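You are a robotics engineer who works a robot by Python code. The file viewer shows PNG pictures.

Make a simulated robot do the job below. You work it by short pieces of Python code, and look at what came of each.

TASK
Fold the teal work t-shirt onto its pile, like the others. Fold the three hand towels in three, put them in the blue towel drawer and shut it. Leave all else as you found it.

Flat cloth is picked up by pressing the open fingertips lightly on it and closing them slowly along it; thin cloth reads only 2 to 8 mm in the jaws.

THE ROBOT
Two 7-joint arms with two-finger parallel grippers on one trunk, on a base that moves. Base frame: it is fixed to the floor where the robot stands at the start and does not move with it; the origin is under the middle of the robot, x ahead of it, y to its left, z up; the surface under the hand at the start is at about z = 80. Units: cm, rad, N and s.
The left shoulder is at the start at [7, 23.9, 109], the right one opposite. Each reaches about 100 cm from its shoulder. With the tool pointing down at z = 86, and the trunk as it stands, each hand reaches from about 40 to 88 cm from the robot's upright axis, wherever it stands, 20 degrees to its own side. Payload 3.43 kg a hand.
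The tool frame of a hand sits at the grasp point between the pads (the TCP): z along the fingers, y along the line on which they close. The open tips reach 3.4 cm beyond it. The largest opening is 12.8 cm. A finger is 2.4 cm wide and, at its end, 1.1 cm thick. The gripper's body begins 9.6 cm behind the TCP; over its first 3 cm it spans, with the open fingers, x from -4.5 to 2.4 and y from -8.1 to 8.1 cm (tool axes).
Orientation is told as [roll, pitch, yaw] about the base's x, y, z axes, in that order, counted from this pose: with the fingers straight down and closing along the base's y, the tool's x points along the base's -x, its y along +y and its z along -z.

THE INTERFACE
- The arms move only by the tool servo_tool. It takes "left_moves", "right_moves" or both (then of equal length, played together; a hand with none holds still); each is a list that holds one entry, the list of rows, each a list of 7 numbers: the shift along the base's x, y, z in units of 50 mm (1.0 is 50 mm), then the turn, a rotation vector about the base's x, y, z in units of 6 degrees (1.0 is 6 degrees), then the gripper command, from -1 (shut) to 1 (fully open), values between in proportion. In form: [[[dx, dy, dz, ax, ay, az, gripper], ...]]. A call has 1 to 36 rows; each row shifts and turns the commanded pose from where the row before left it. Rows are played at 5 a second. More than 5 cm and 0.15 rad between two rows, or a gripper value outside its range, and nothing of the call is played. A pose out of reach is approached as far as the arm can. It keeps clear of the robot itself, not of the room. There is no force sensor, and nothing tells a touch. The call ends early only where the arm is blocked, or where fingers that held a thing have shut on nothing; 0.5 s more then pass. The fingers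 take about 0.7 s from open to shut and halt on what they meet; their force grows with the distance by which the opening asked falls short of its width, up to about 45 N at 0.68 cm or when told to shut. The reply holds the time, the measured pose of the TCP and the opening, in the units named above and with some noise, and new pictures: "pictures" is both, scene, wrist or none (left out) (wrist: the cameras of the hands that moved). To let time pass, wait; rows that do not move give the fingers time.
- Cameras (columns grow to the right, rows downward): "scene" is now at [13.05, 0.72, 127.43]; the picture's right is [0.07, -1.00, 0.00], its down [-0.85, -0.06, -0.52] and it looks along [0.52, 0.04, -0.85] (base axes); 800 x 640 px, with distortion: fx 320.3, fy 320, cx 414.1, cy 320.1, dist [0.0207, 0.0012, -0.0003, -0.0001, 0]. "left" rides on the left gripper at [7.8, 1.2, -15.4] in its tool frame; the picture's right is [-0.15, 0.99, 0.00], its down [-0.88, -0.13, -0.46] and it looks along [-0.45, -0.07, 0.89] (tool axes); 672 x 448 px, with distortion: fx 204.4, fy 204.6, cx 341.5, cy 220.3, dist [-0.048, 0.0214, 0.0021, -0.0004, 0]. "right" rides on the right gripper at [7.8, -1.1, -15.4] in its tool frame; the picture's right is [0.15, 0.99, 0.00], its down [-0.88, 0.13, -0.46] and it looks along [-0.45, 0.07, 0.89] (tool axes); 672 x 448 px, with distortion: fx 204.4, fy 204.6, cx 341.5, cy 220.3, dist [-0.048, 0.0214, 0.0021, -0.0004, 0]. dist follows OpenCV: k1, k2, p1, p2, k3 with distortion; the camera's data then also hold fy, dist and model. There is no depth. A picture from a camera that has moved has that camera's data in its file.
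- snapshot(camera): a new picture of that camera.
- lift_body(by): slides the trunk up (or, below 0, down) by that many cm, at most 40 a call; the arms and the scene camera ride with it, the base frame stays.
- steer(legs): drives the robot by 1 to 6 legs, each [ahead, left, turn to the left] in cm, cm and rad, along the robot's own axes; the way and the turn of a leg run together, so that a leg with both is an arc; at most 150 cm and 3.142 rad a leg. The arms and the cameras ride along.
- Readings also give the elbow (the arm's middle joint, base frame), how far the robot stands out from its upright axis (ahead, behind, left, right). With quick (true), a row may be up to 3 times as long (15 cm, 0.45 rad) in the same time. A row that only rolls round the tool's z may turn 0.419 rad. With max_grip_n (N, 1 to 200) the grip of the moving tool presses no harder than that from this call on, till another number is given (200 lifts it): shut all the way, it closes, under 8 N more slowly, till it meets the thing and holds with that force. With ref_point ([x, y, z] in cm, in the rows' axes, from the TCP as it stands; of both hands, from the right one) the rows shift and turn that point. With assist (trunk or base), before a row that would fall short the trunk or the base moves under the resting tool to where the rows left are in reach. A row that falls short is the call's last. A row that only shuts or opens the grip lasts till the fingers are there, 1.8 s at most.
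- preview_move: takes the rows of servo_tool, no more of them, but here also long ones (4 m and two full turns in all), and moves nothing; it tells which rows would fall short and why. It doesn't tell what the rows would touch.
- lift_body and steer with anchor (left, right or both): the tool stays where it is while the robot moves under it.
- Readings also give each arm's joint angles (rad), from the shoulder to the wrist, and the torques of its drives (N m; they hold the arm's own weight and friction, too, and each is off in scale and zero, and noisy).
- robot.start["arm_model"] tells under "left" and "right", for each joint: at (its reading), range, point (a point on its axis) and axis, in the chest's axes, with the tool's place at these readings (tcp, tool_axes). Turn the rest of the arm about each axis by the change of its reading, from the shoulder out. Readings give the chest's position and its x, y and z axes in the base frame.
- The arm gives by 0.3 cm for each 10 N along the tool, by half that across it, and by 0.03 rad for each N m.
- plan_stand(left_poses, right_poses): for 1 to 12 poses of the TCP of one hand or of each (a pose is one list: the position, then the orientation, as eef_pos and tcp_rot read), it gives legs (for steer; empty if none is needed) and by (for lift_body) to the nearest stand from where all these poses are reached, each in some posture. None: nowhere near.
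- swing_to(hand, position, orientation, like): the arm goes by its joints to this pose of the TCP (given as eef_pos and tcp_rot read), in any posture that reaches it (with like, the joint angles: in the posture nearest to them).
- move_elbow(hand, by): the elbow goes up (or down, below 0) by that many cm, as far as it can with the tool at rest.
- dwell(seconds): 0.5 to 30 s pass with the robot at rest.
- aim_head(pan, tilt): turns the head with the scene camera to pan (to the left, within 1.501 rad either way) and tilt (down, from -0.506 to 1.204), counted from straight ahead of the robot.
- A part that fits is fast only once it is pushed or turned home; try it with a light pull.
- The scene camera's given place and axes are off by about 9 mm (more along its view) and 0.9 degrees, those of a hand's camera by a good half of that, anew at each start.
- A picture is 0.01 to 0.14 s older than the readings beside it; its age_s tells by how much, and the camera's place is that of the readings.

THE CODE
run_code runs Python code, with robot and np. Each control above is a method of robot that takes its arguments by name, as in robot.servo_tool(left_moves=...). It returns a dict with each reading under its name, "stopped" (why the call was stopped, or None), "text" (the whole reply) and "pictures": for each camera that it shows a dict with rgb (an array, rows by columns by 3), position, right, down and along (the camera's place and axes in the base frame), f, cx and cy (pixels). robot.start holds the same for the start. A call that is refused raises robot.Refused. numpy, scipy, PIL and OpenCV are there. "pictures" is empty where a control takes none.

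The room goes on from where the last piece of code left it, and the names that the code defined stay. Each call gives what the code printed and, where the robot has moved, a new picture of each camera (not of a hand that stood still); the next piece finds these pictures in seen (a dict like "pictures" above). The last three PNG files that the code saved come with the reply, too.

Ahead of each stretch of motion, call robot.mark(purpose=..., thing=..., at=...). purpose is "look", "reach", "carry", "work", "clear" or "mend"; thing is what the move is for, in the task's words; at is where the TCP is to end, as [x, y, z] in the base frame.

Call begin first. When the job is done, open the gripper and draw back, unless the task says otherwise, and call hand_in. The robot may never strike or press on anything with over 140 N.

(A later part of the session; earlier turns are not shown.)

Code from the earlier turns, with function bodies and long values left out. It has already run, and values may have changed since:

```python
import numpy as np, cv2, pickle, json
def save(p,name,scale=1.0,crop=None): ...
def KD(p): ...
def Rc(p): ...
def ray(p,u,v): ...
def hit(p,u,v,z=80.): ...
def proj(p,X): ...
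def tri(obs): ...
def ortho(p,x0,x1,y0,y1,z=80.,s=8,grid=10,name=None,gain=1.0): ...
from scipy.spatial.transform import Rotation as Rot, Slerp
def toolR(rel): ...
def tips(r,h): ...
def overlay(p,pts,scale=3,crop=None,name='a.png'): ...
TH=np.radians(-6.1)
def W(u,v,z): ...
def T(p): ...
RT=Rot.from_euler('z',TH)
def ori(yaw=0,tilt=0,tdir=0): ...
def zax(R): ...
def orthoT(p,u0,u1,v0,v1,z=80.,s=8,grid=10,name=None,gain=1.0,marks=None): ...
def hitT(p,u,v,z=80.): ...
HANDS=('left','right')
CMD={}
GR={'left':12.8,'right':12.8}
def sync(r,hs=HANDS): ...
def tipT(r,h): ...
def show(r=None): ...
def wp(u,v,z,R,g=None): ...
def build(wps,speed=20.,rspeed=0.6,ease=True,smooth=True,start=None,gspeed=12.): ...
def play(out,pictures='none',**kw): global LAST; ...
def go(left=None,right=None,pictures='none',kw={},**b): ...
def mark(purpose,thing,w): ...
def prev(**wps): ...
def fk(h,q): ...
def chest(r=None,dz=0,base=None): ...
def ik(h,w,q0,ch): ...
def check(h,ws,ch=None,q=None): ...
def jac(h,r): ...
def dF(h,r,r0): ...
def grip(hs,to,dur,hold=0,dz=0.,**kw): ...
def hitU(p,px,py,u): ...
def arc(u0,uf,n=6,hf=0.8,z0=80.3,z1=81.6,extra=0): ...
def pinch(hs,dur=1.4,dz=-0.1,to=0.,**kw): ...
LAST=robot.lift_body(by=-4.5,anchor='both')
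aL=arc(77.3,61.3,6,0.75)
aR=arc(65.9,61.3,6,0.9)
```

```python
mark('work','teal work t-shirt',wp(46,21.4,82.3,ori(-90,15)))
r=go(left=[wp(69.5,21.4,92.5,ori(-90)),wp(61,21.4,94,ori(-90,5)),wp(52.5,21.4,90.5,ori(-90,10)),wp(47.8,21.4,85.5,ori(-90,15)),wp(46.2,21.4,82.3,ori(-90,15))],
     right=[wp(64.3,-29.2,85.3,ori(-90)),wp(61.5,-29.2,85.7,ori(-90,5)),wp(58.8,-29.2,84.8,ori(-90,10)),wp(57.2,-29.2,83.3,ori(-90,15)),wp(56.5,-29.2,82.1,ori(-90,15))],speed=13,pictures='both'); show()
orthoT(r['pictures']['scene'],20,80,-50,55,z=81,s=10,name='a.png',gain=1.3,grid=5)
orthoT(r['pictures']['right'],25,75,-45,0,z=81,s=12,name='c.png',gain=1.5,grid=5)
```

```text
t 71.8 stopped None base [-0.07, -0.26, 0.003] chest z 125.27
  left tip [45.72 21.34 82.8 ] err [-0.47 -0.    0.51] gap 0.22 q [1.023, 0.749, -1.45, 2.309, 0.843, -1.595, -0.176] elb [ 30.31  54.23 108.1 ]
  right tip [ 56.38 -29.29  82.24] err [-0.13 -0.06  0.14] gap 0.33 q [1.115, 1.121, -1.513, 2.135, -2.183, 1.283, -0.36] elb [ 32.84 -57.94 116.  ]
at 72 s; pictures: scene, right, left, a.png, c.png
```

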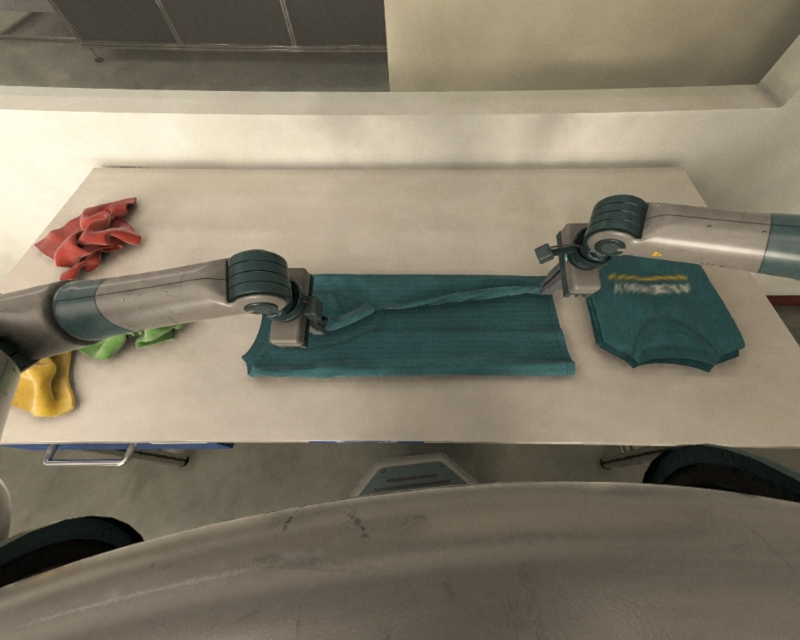

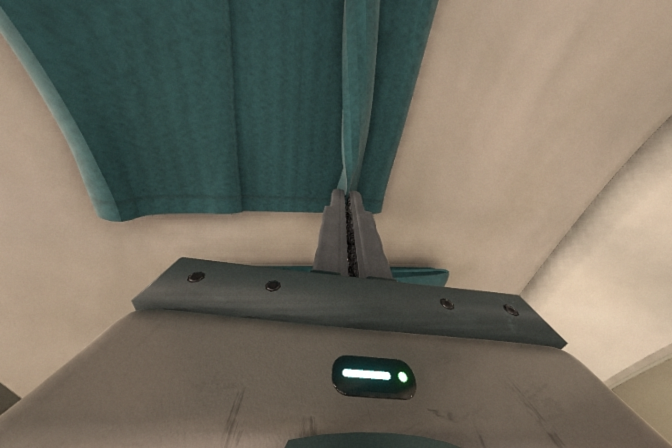

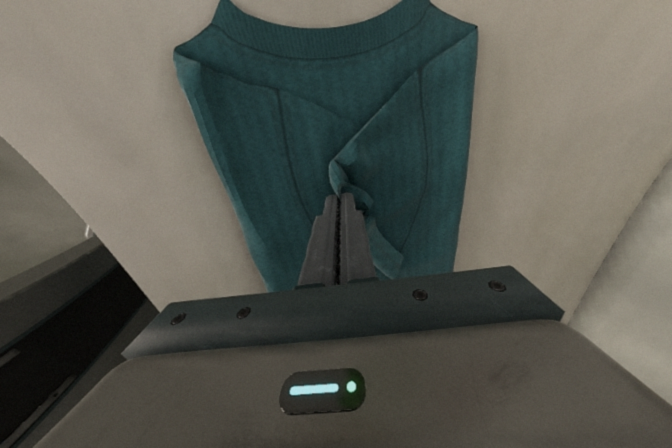

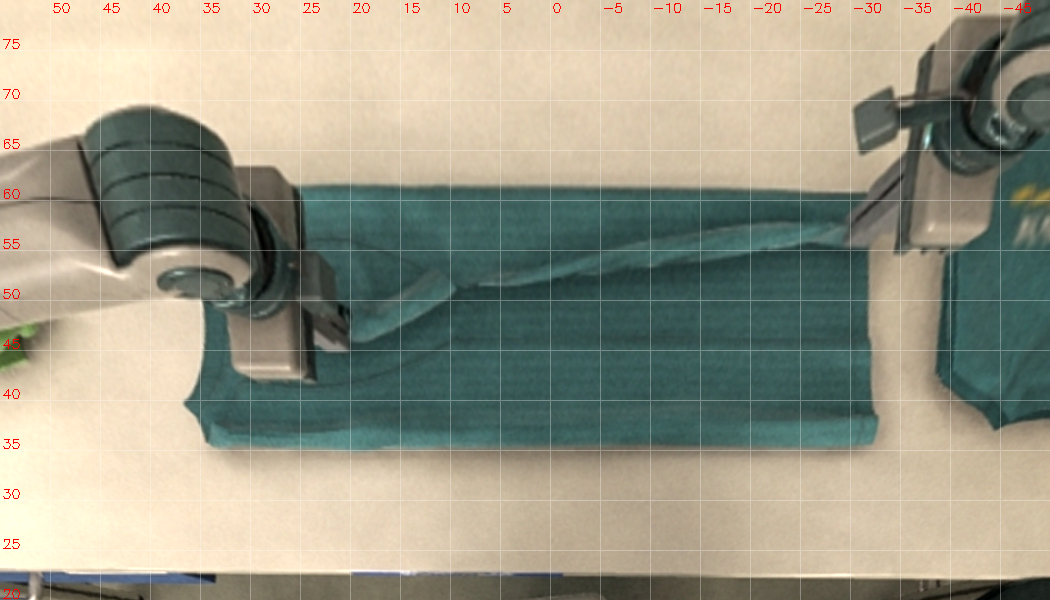

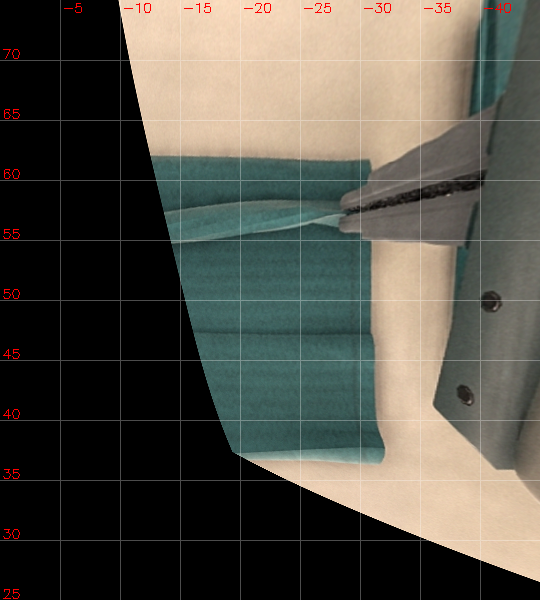

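```python
mark('clear','teal work t-shirt',wp(43,27,92,ori(-90)))
r=go(left=[wp(46.8,21.4,82.2,ori(-90,12)),wp(46,21.4,82.3,ori(-90,10),3.2),wp(42,21.4,83,ori(-90,3),3.5),wp(41,23,87,ori(-90),4),wp(43,30,92,ori(-90),5)],
     right=[wp(57.8,-29.2,82.0,ori(-90,12)),wp(57,-29.2,82.1,ori(-90,10),3.2),wp(52.5,-29.2,82.6,ori(-90,3),3.5),wp(52,-29.2,87,ori(-90),4),wp(54,-27,92,ori(-90),5)],speed=[4,6,7,12,15],gspeed=6,pictures='both'); show()
orthoT(r['pictures']['scene'],20,80,-50,55,z=81,s=10,name='a.png',gain=1.3,grid=5)
```

```text
t 75.4 stopped None base [-0.07, -0.26, 0.003] chest z 125.24
  left tip [42.61 29.96 92.5 ] err [-0.39  0.02  0.5 ] gap 4.97 q [1.194, 0.942, -1.279, 2.286, 1.391, -1.696, -0.379] elb [ 26.88  60.   115.9 ]
  right tip [ 53.87 -27.09  92.13] err [-0.15 -0.05  0.13] gap 5.04 q [1.326, 1.058, -1.431, 2.1, -1.717, 1.571, -0.431] elb [ 36.37 -56.15 119.9 ]
at 75 s; pictures: scene, right, left, a.png
```

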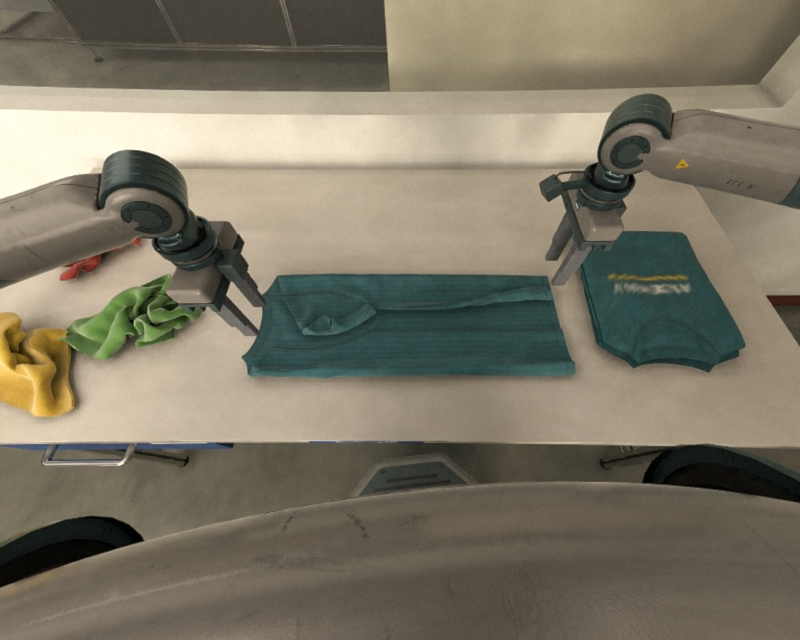

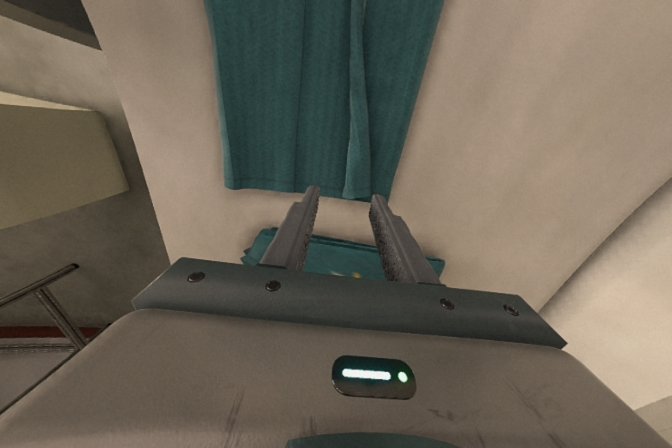

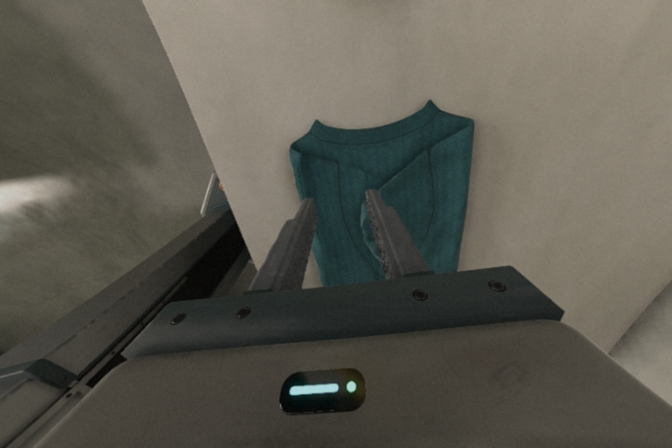

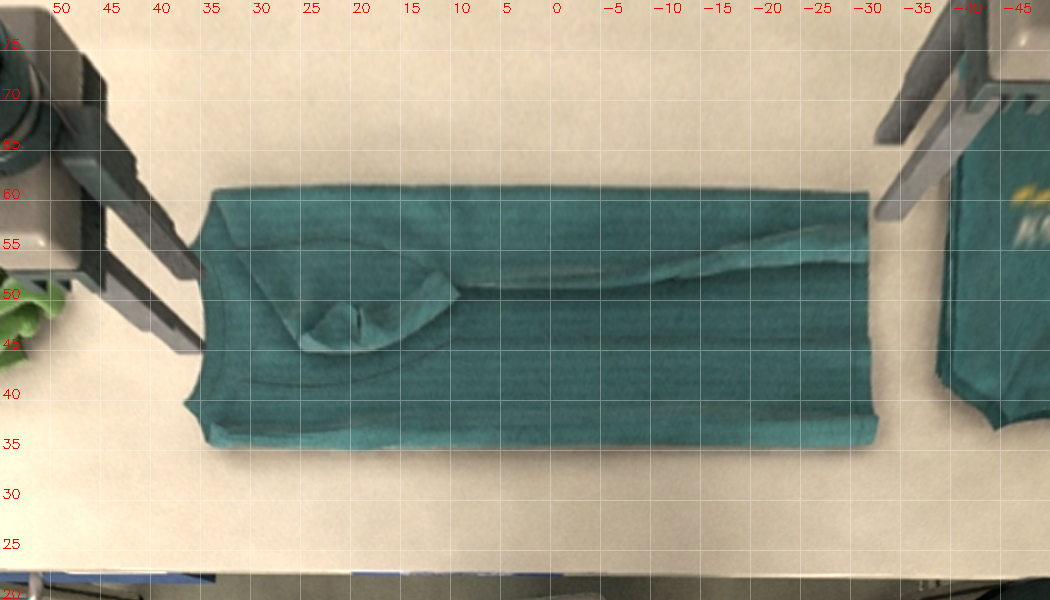

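```python
save(seen['right'],'a.png',4,(190,60,470,300))
save(seen['left'],'b.png',4,(260,80,500,300))
save(seen['scene'],'c.png',3.5,(230,250,600,400))
S=seen['scene']
print(T(tri([(S,575,361),(seen['right'],233,189.5)])[0]), T(tri([(S,575.5,374),(seen['right'],225,187)])[0]))
```

```text
[ 38.08 -31.96  81.91] [ 35.96 -32.39  80.11]
at 75 s; pictures: a.png, b.png, c.png
```

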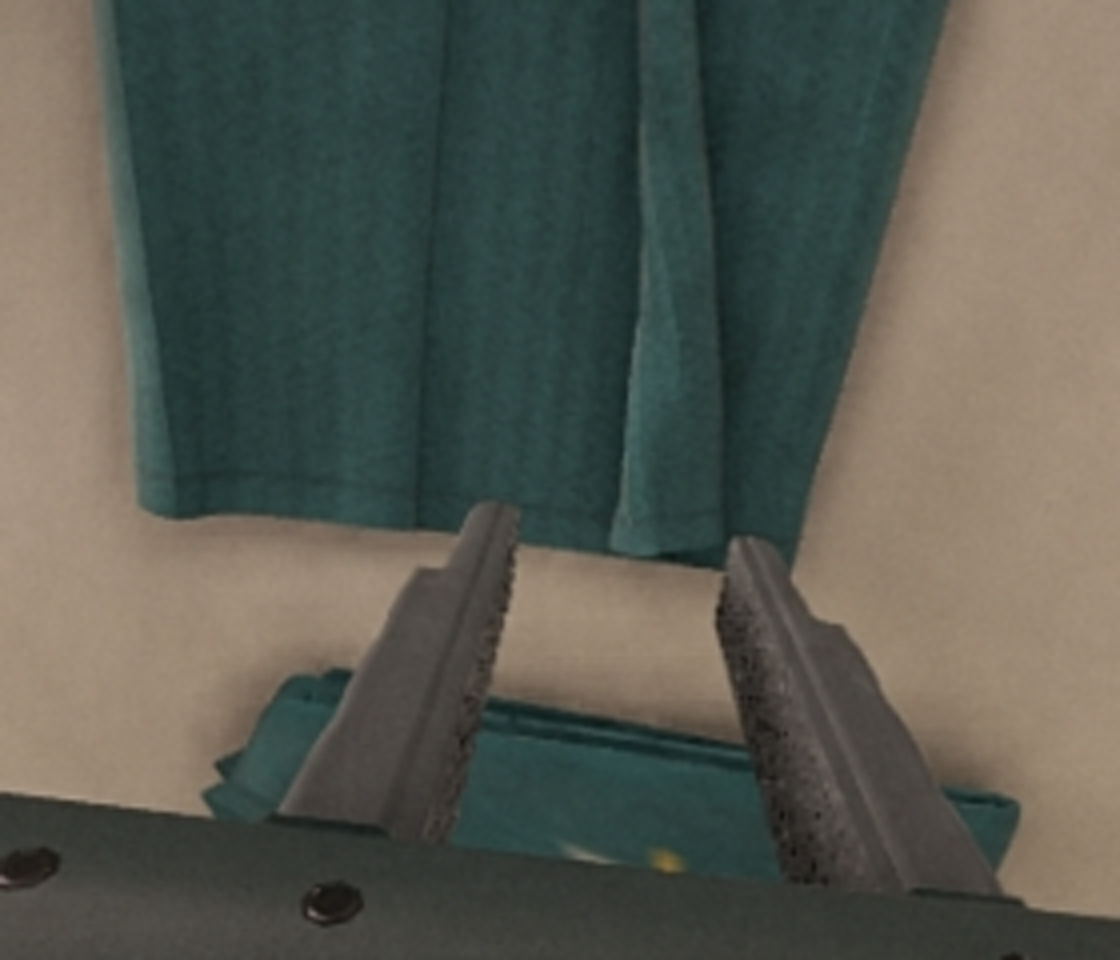

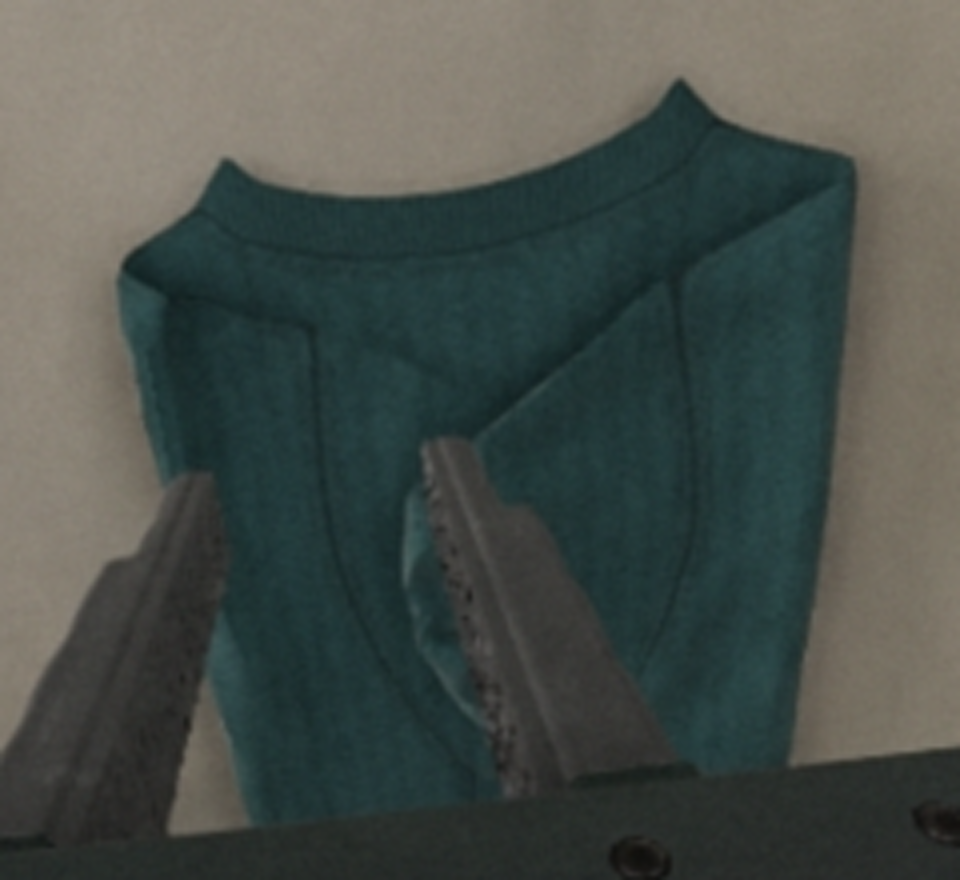

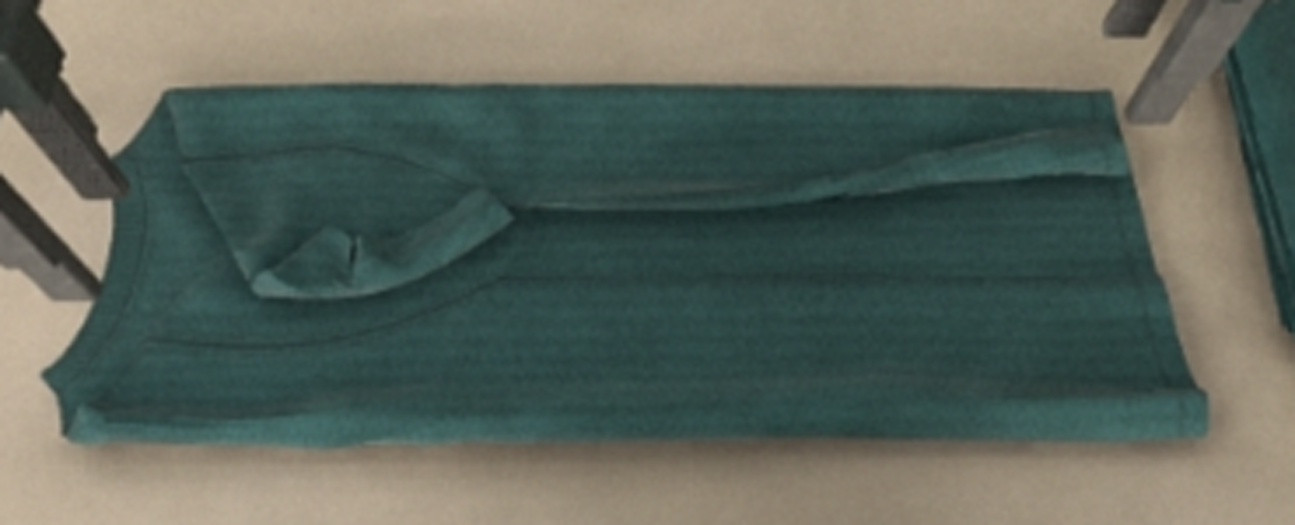

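```python
OL=ori(0,10,0); OR=ori(-180)
Lw=[wp(40,0,92,ori(-45,5)),wp(39.8,-27.3,85,OL),wp(39.8,-27.3,80,OL),wp(39.8,-18,92,OL),wp(39.8,0,97,OL),wp(39.8,18,90,OL),wp(39.8,25.5,83,OL)]
Rw=[wp(58,-27,90,ori(-135)),wp(58,-27.3,85,OR),wp(58,-27.3,80,OR),wp(58,-18,92,OR),wp(58,0,97,OR),wp(58,18,90,OR),wp(58,25.5,83,OR)]
prev(left=Lw,right=Rw)
check('left',Lw);check('right',Rw)
```

```text
left hand would fall short: row 2, 3, 4 (row 2: joint 2 at its end (1 is at the shoulder); short by 3.5 cm and 0.105 rad; another posture of the arm reaches the last pose; with assist the robot looks for a place from which the rows are in reach)
left [40.  0. 92.] err 0.0 [ 1.1   0.14 -1.32  2.19  1.18 -1.99  1.  ] elbow [ 42.  31. 107.]
left [ 39.8 -27.3  85. ] err 1.9 [ 1.07 -0.4  -1.57  1.54  0.93 -1.74  1.76] elbow [ 40.   8. 107.]
left [ 39.8 -27.3  80. ] err 1.4 [ 0.93 -0.4  -1.57  1.46  0.78 -1.73  1.67] elbow [ 37.   8. 103.]
left [ 39.8 -18.   92. ] err 0.0 [ 1.08 -0.29 -1.4   1.81  0.98 -2.01  1.8 ] elbow [ 42.  13. 107.]
left [39.8  0.  97. ] err 0.0 [ 1.23  0.11 -1.32  2.27  1.26 -2.01  1.91] elbow [ 45.  30. 112.]
left [39.8 18.  90. ] err 0.0 [ 1.1   0.65 -1.36  2.47  1.09 -1.81  1.6 ] elbow [ 34.  51. 110.]
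left [39.8 25.5 83. ] err 0.0 [ 0.98  0.89 -1.43  2.41  0.92 -1.59  1.37] elbow [ 26.  58. 109.]
right [ 58. -27.  90.] err 0.0 [ 1.28  0.99 -1.41  1.94 -1.75  1.55  0.26] elbow [ 38. -54. 118.]
right [ 58.  -27.3  85. ] err 0.0 [ 1.16  0.98 -1.38  1.9  -1.83  1.5   1.02] elbow [ 38. -54. 115.]
right [ 58.  -27.3  80. ] err 0.0 [ 1.1   0.95 -1.42  1.84 -1.9   1.42  1.  ] elbow [ 37. -54. 113.]
right [ 58. -18.  92.] err 0.0 [ 1.29  0.8  -1.36  1.94 -1.75  1.65  1.22] elbow [ 43. -48. 117.]
right [58. -0. 97.] err 0.0 [ 1.4   0.4  -1.37  1.78 -1.7   1.74  1.45] elbow [ 51. -33. 119.]
right [58. 18. 90.] err 0.0 [ 1.34 -0.01 -1.46  1.34 -1.82  1.63  1.44] elbow [ 51. -15. 116.]
right [58.  25.5 83. ] err 0.0 [ 1.26 -0.23 -1.52  1.   -1.89  1.51  1.33] elbow [ 47.  -6. 113.]
at 75 s; pictures: scene
```

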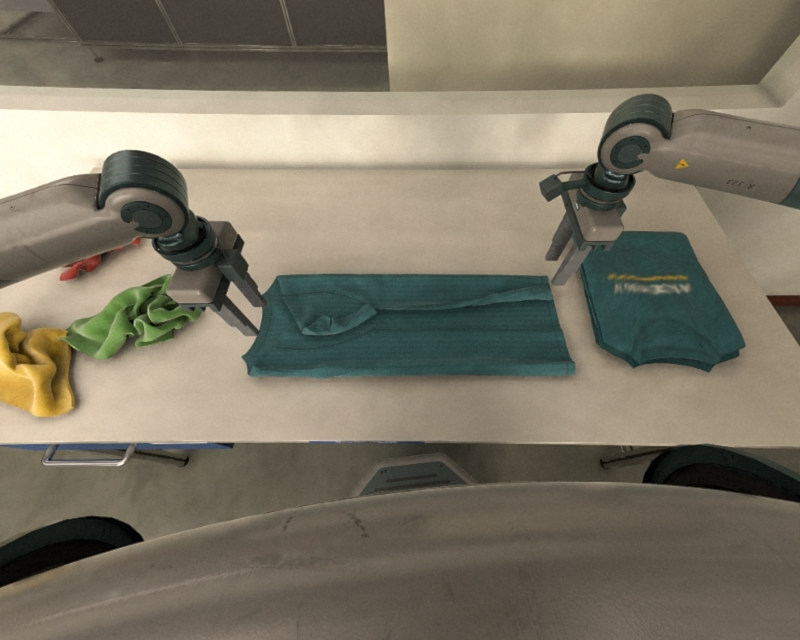

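```python
def baseT(r=None):
    r=r or LAST; x,y,th=r['robot x, y, heading']; t=T([x,y,0]); return np.array([t[0],t[1],np.degrees(th-TH)])
def leg_to(u,v,hd,frm=None):
    b=baseT() if frm is None else frm; a=np.radians(b[2]); d=np.array([u-b[0],v-b[1]]); dth=np.radians(hd-b[2])
    loc=np.array([[np.cos(a),np.sin(a)],[-np.sin(a),np.cos(a)]])@d
    if abs(dth)>1e-4:
        M=np.array([[np.sin(dth),-(1-np.cos(dth))],[1-np.cos(dth),np.sin(dth)]])/dth; loc=np.linalg.solve(M,loc)
    return [float(loc[0]),float(loc[1]),float(dth)]
def drive(*tg,**kw):
    global LAST
    legs=[];f=baseT()
    for t in tg: legs.append(leg_to(*t,frm=f)); f=np.array(t,float)
    r=robot.steer(legs=legs,**kw); LAST=r; sync(r); print('base',baseT(),r['stopped']); return r
def lift(by,**kw):
    global LAST
    r=robot.lift_body(by=by,**kw); LAST=r; sync(r); print('chest z',r['chest position'][2],r['stopped']); return r
mark('reach','teal work t-shirt',wp(39.8,-27.3,80,OL))
r=drive((-3,-10,0)); show()
OL=ori(0,6,0)
r=go(left=[wp(40,-5,91,ori(-45,3)),wp(39.8,-27,85,OL)],right=[wp(57,-33,90,ori(-135)),wp(58,-27,85,OR)],speed=20,rspeed=0.7,pictures='both'); show()
orthoT(r['pictures']['left'],28,70,-45,-10,z=80.5,s=16,name='a.png',gain=1.5,grid=5)
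orthoT(r['pictures']['right'],28,70,-45,-10,z=80.5,s=16,name='b.png',gain=1.5,grid=5)
```

```text
base [-3.37 -9.6   0.31] None
t 77.3 stopped None base [-4.37, -9.19, -0.101] chest z 125.24
  left tip [42.52 16.12 92.5 ] err [0. 0. 0.] gap 4.97 q [1.194, 0.941, -1.279, 2.286, 1.391, -1.696, -0.377] elb [ 30.12  47.57 115.9 ]
  right tip [ 47.76 -41.74  92.12] err [0. 0. 0.] gap 5.04 q [1.326, 1.058, -1.431, 2.1, -1.717, 1.571, -0.431] elb [ 27.27 -68.88 119.9 ]
t 81.3 stopped None base [-4.37, -9.19, -0.101] chest z 125.27
  left tip [ 39.77 -27.11  85.04] err [-0.03 -0.11  0.04] gap 4.97 q [1.19, -0.127, -1.576, 1.749, 1.103, -1.707, 1.843] elb [ 43.09   6.11 109.7 ]
  right tip [ 57.99 -27.12  84.97] err [-0.01 -0.11 -0.03] gap 5.04 q [1.211, 0.611, -1.391, 1.714, -1.868, 1.583, 1.079] elb [ 38.87 -55.08 112.9 ]
at 81 s; pictures: scene, right, left, a.png, b.png
```

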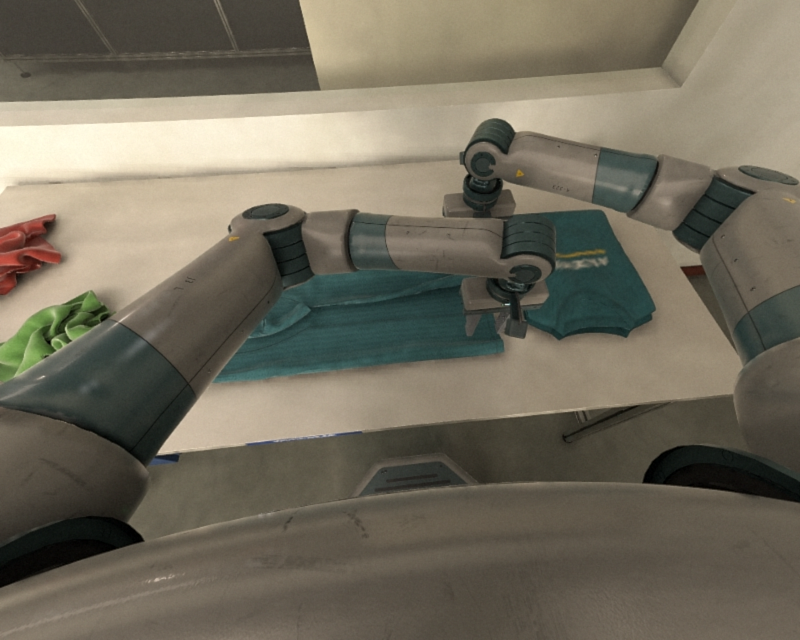

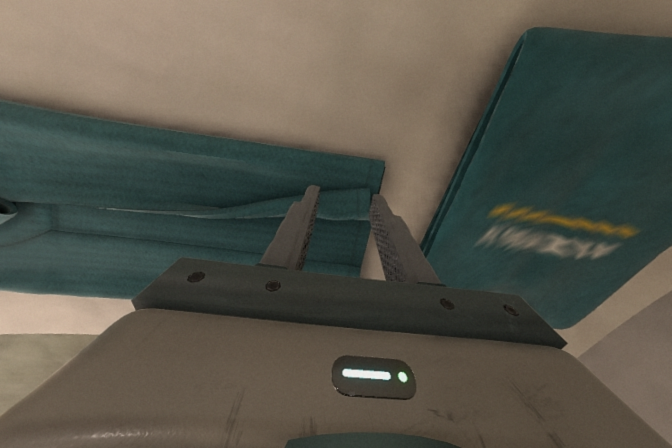

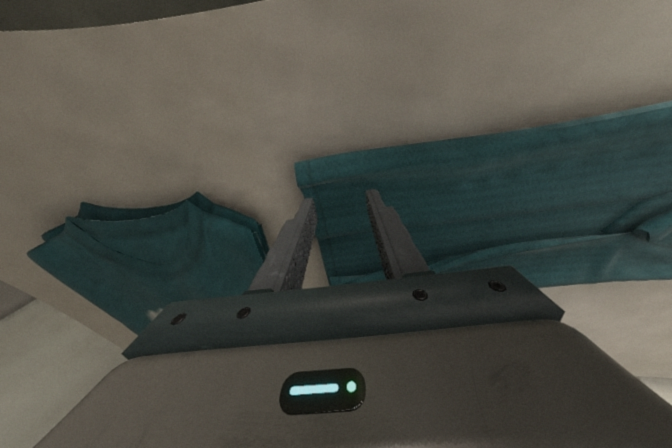

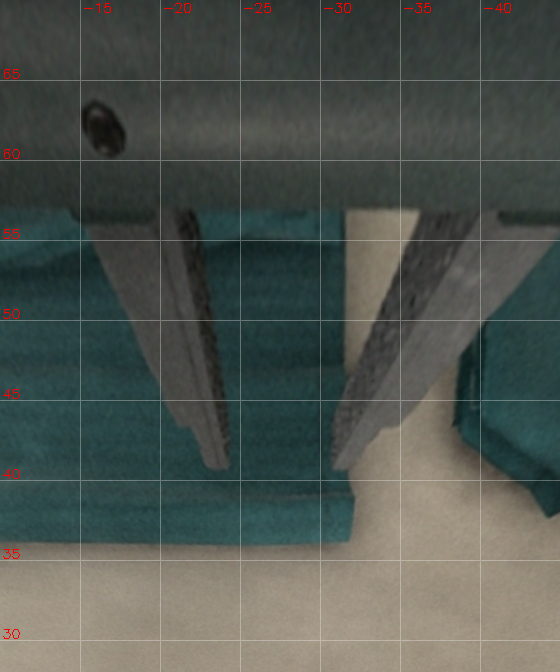

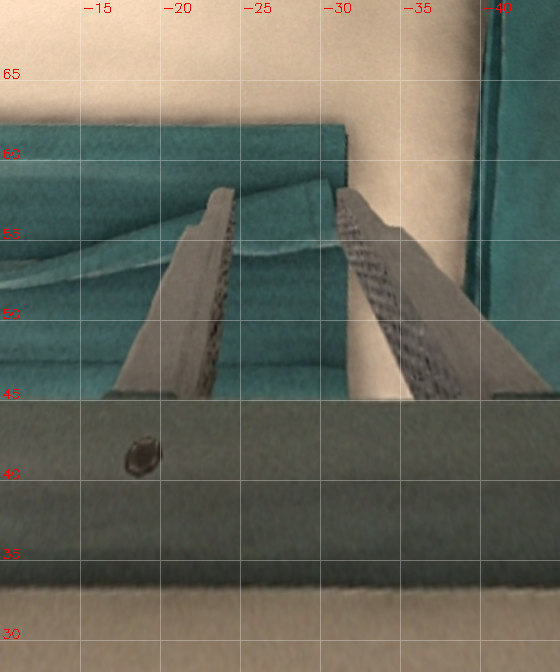

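```python
F0=LAST
r=go(left=[wp(40.2,-27.4,81.5,OL),wp(40.2,-27.4,80.2,OL)],right=[wp(59.5,-27.4,81.5,OR),wp(59.5,-27.4,80.2,OR)],speed=[8,4]); show(); print([dF(h,r,F0) for h in HANDS])
r=pinch(HANDS,dur=1.0,dz=-0.12); show(); print([dF(h,r,F0) for h in HANDS])
mark('work','teal work t-shirt',wp(40.2,25.5,82.5,OL))
r=go(left=[wp(40.2,-26,84,OL),wp(40.2,-22.5,88.5,OL)],right=[wp(59.5,-26,84,OR),wp(59.5,-22.5,88.5,OR)],speed=10); show()
```

```text
t 83.0 stopped None base [-4.37, -9.19, -0.101] chest z 125.3
  left tip [ 40.18 -27.51  80.57] err [-0.03 -0.11  0.37] gap 4.97 q [1.133, -0.127, -1.627, 1.677, 1.035, -1.642, 1.799] elb [ 41.99   6.1  107.3 ]
  right tip [ 59.47 -27.49  80.54] err [-0.04 -0.07  0.34] gap 5.06 q [1.162, 0.583, -1.414, 1.609, -1.916, 1.515, 1.012] elb [ 38.66 -54.   110.9 ]
[array([ 1.33, -0.44,  5.63]), array([-2.03, -3.34,  9.81])]
t 85.6 stopped None base [-4.37, -9.19, -0.101] chest z 125.28
  left tip [ 40.15 -27.54  80.63] err [-0.06 -0.14  0.55] gap 0.7 q [1.133, -0.131, -1.625, 1.676, 1.037, -1.646, 1.799] elb [ 42.    6.  107.3]
  right tip [ 59.53 -27.41  80.52] err [ 0.01 -0.02  0.44] gap 0.66 q [1.159, 0.586, -1.41, 1.611, -1.918, 1.506, 1.012] elb [ 38.57 -54.11 110.8 ]
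[array([ 0.91, -1.51,  9.59]), array([ 1.86,  0.62, 10.32])]
t 87.6 stopped None base [-4.37, -9.19, -0.101] chest z 125.24
  left tip [ 40.18 -22.58  88.66] err [-0.03 -0.11  0.16] gap 0.62 q [1.267, -0.033, -1.552, 1.888, 1.189, -1.733, 1.887] elb [ 44.78  10.12 112.6 ]
  right tip [ 59.48 -22.68  88.49] err [-0.04 -0.18 -0.01] gap 0.64 q [1.276, 0.515, -1.382, 1.665, -1.827, 1.63, 1.121] elb [ 41.41 -51.49 114.5 ]
at 88 s; pictures: scene, right, left
```

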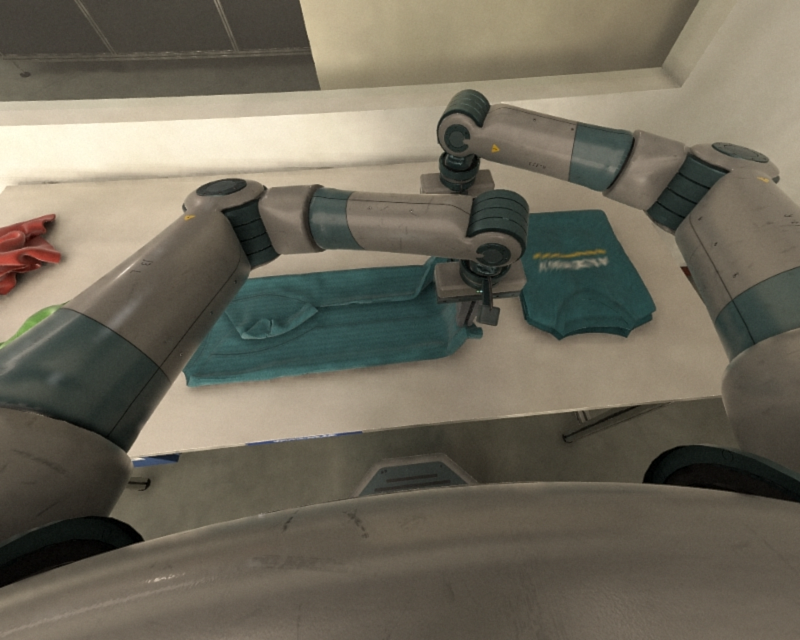

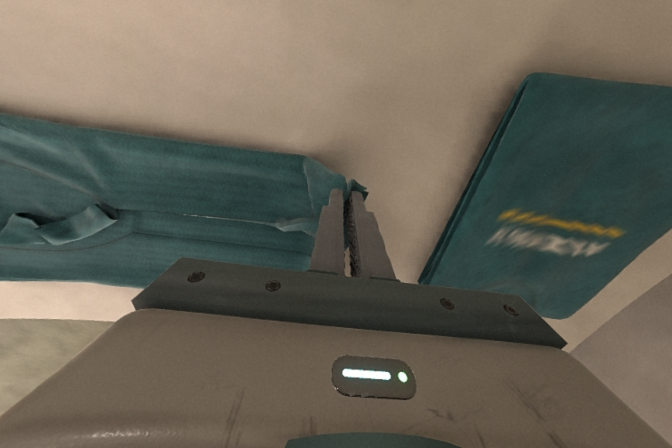

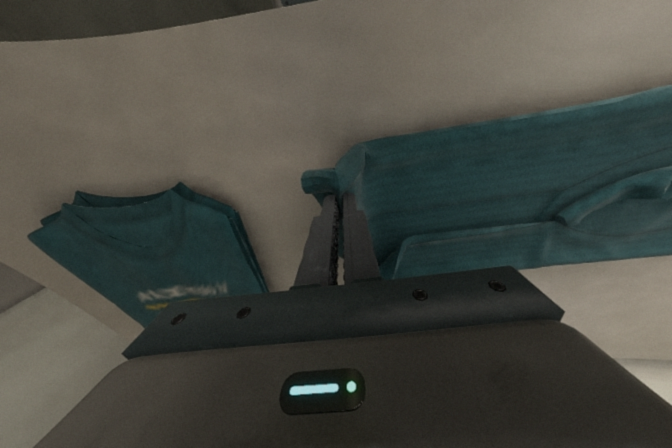

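```python
r=go(left=[wp(40.2,-16,94,OL),wp(40.2,-9,96.5,OL)],right=[wp(59.5,-16,94,OR),wp(59.5,-9,96.5,OR)],speed=15)
b=baseT(); r=drive((b[0],b[1]+19,b[2])); show()
```

```text
base [-2.91 10.1   0.14] None
t 94.0 stopped None base [-1.82, 10.35, -0.104] chest z 124.98
  left tip [40.27 10.16 96.53] err [0. 0. 0.] gap 0.53 q [1.478, 0.279, -1.518, 2.22, 1.417, -1.684, 1.93] elb [ 46.03  42.63 121.3 ]
  right tip [59.59 10.05 96.5 ] err [0. 0. 0.] gap 0.64 q [1.401, 0.234, -1.349, 1.536, -1.751, 1.742, 1.271] elb [ 45.96 -20.73 118.6 ]
at 94 s; pictures: scene, right, left
```

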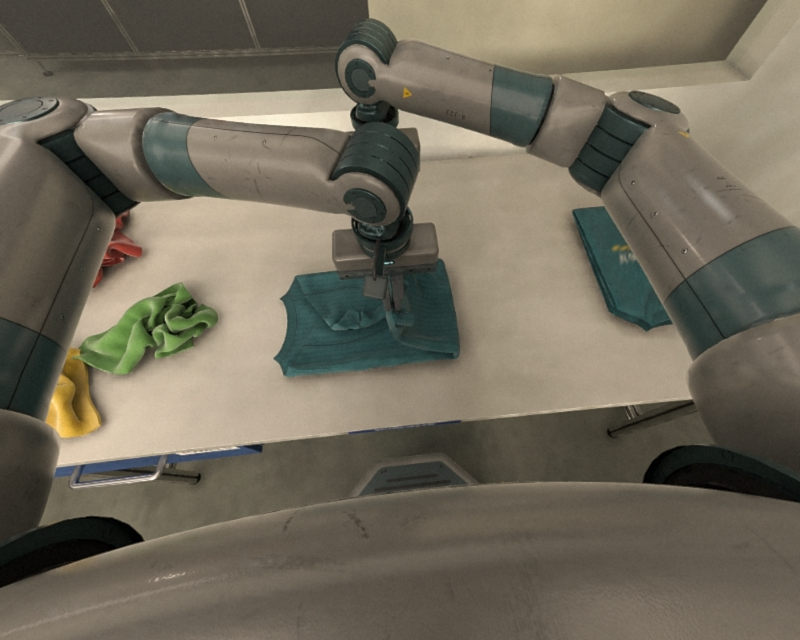

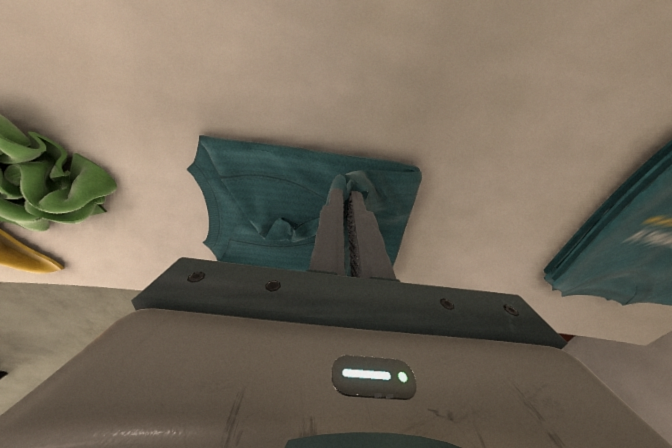

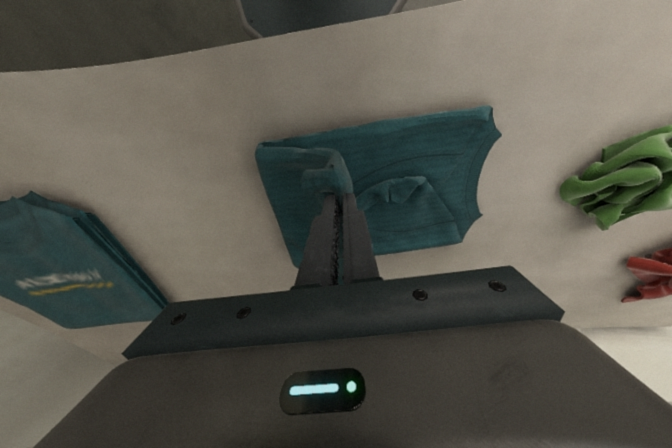

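```python
orthoT(seen['scene'],25,75,-15,50,z=80.7,s=14,name='a.png',gain=1.4,grid=5)
orthoT(seen['left'],25,75,-15,50,z=80.7,s=14,name='b.png',gain=1.5,grid=5)
orthoT(seen['right'],25,75,-15,50,z=80.7,s=14,name='c.png',gain=1.5,grid=5)
```

```text
at 94 s; pictures: a.png, b.png, c.png
```

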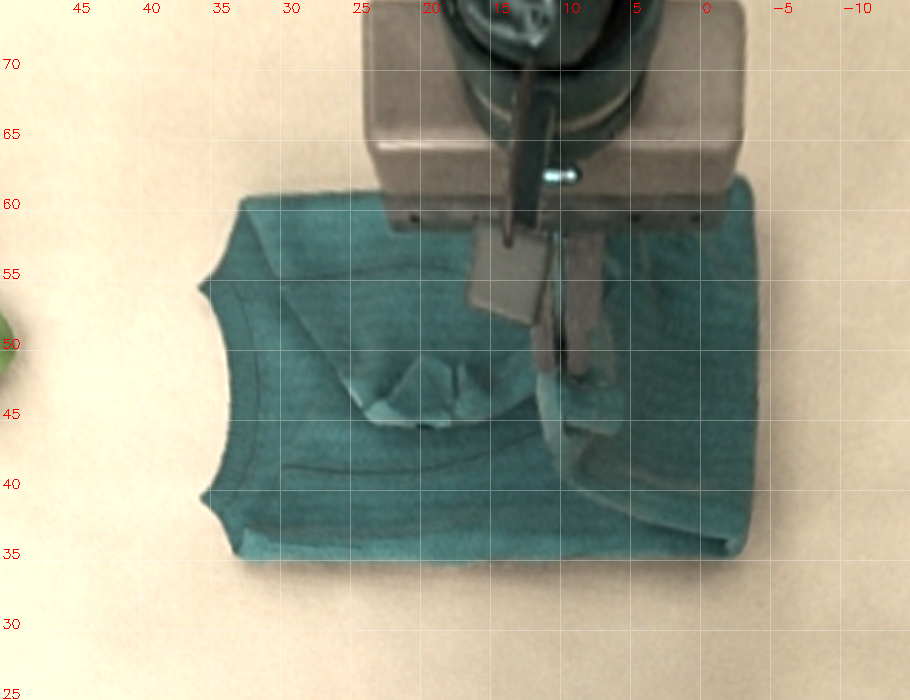

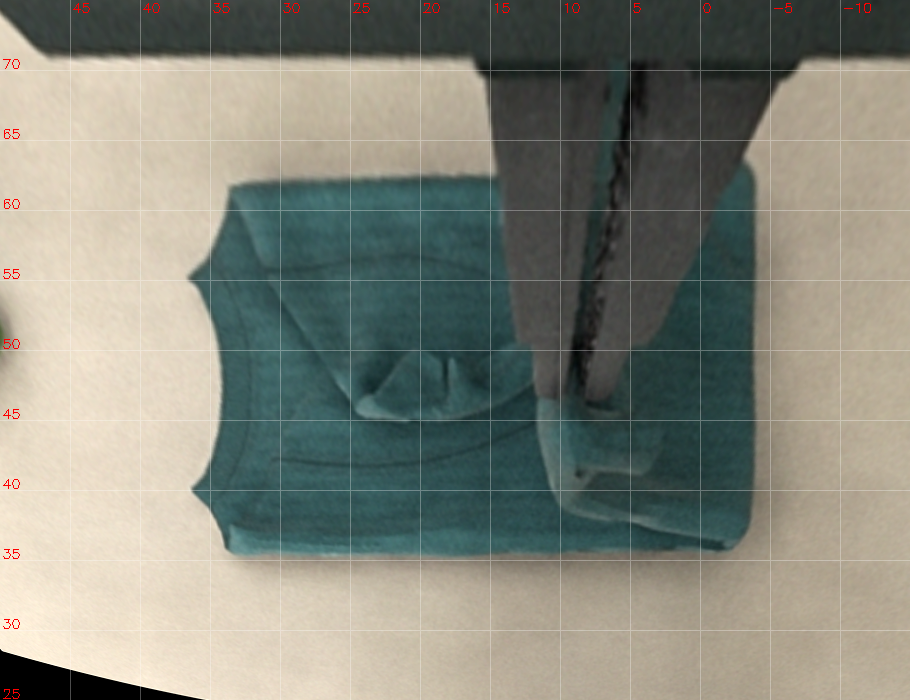

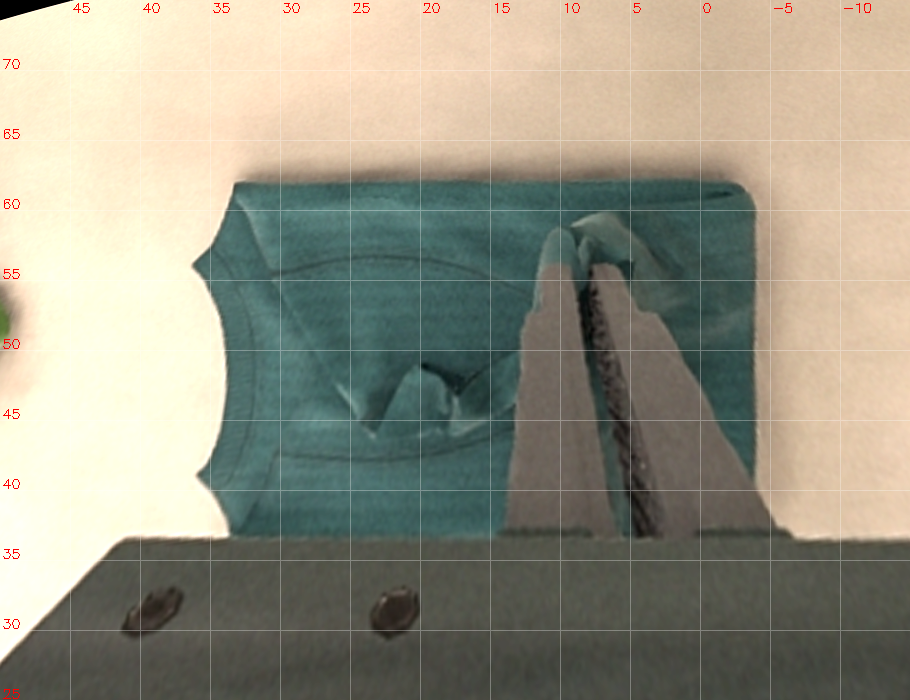

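```python
def lean(R,deg,tdir):
    a=np.radians(tdir); ax=RT.apply([np.sin(a),-np.cos(a),0.]); return Rot.from_rotvec(ax*np.radians(deg))*R
Lw=[wp(40.2,17.5,91,lean(OL,8,-90)),wp(40.2,23.5,85.3,lean(OL,16,-90)),wp(40.2,25.6,82.8,lean(OL,20,-90))]
Rw=[wp(59.5,17.5,91,lean(OR,6,-90)),wp(59.5,23.5,85.3,lean(OR,12,-90)),wp(59.5,25.6,82.8,lean(OR,15,-90))]
q=prev(left=Lw,right=Rw); check('right',Rw)
if 'every row is in reach' in q['text']:
    r=go(left=Lw,right=Rw,speed=12,pictures='both'); show()
    orthoT(r['pictures']['left'],25,75,-15,50,z=81.2,s=14,name='b.png',gain=1.5,grid=5)
    orthoT(r['pictures']['right'],25,75,-15,50,z=81.2,s=14,name='c.png',gain=1.5,grid=5)
```

```text
every row is in reach
right [59.5 17.5 91. ] err 0.0 [ 1.37 -0.   -1.45  1.28 -1.83  1.73  1.26] elbow [ 46. -11. 117.]
right [59.5 23.5 85.3] err 0.0 [ 1.32 -0.24 -1.54  0.93 -1.9   1.69  1.18] elbow [ 44.  -1. 115.]
right [59.5 25.6 82.8] err 0.0 [ 1.29 -0.37 -1.59  0.7  -1.93  1.66  1.1 ] elbow [ 41.   5. 114.]
t 96.9 stopped None base [-1.82, 10.34, -0.104] chest z 124.99
  left tip [40.14 25.72 82.79] err [-0.04  0.13 -0.02] gap 0.51 q [1.115, 0.958, -1.592, 2.339, 1.049, -1.115, 1.44] elb [ 28.62  67.22 112.9 ]
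  right tip [59.56 25.65 82.81] err [0.06 0.04 0.01] gap 0.64 q [1.3, -0.351, -1.592, 0.749, -1.915, 1.667, 1.122] elb [ 41.72   3.96 114.5 ]
at 97 s; pictures: scene, right, left, b.png, c.png
```

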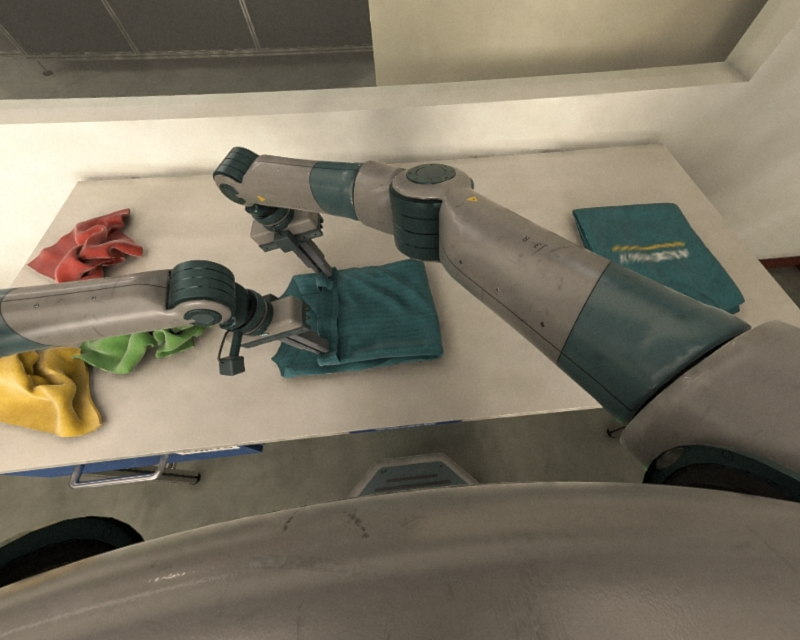

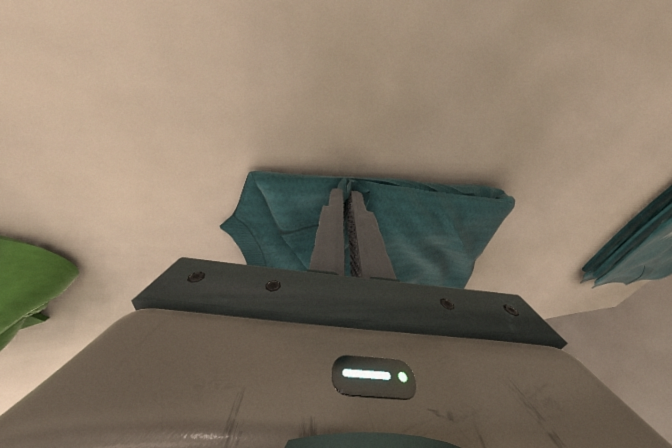

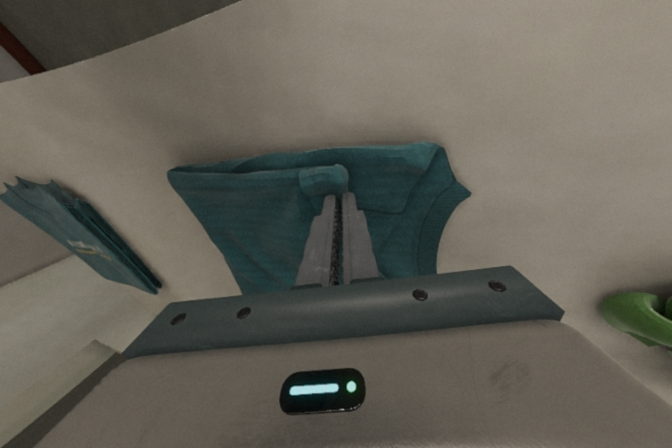

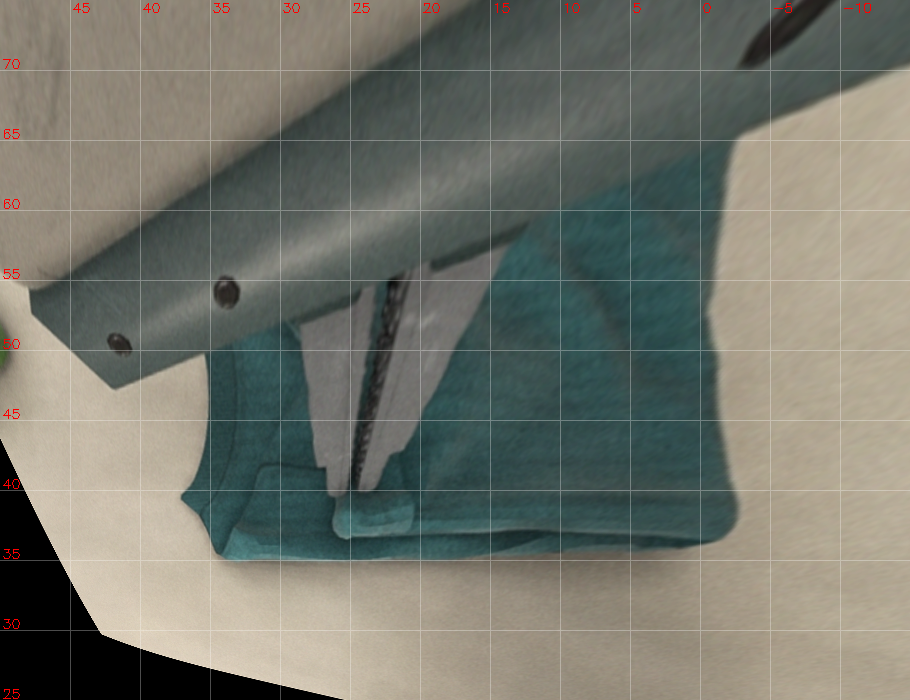

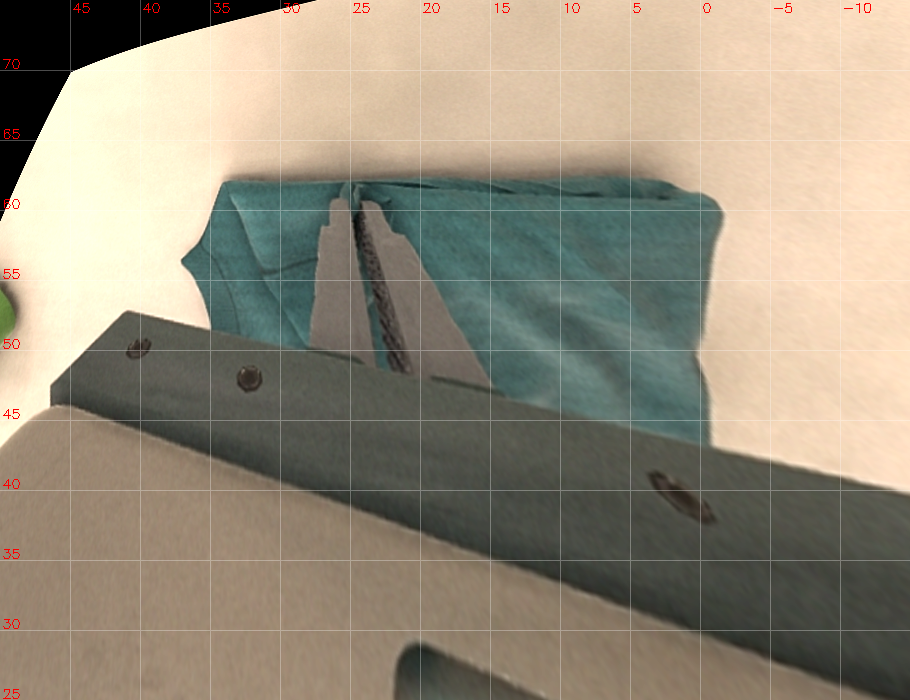

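```python
mark('clear','teal work t-shirt',wp(40.2,25,88,OL))
r=go(left=[wp(40.2,26,82.9,lean(OL,17,-90),3.5),wp(40.2,26.3,87.5,lean(OL,8,-90),5)],right=[wp(59.5,26,82.9,lean(OR,12,-90),3.5),wp(59.5,26.3,87.5,lean(OR,6,-90),5)],speed=8,gspeed=6)
mark('reach','teal work t-shirt',wp(40.5,2,81,OL))
r=go(left=[wp(40.3,18,90,OL,6),wp(40.5,3,87.5,lean(OL,6,90),7.5)],right=[wp(59,18,90,OR,6),wp(58.5,3,87.5,lean(OR,6,90),7.5)],speed=20,pictures='both'); show()
orthoT(r['pictures']['left'],25,75,-15,50,z=82,s=14,name='b.png',gain=1.5,grid=5)
orthoT(r['pictures']['right'],25,75,-15,50,z=82,s=14,name='c.png',gain=1.5,grid=5)
save(r['pictures']['scene'],'a.png',4,(250,230,490,400))
```

```text
t 102.8 stopped None base [-1.82, 10.34, -0.104] chest z 124.95
  left tip [40.5   2.96 87.54] err [-0.01 -0.03  0.04] gap 7.37 q [1.337, 0.052, -1.642, 1.969, 1.253, -1.719, 1.909] elb [ 45.76  32.95 114.79]
  right tip [58.53  3.01 87.53] err [ 0.05 -0.    0.03] gap 7.35 q [1.246, 0.447, -1.367, 1.66, -1.817, 1.557, 1.173] elb [ 42.17 -29.49 112.8 ]
at 103 s; pictures: scene, right, left, b.png, c.png, a.png
```

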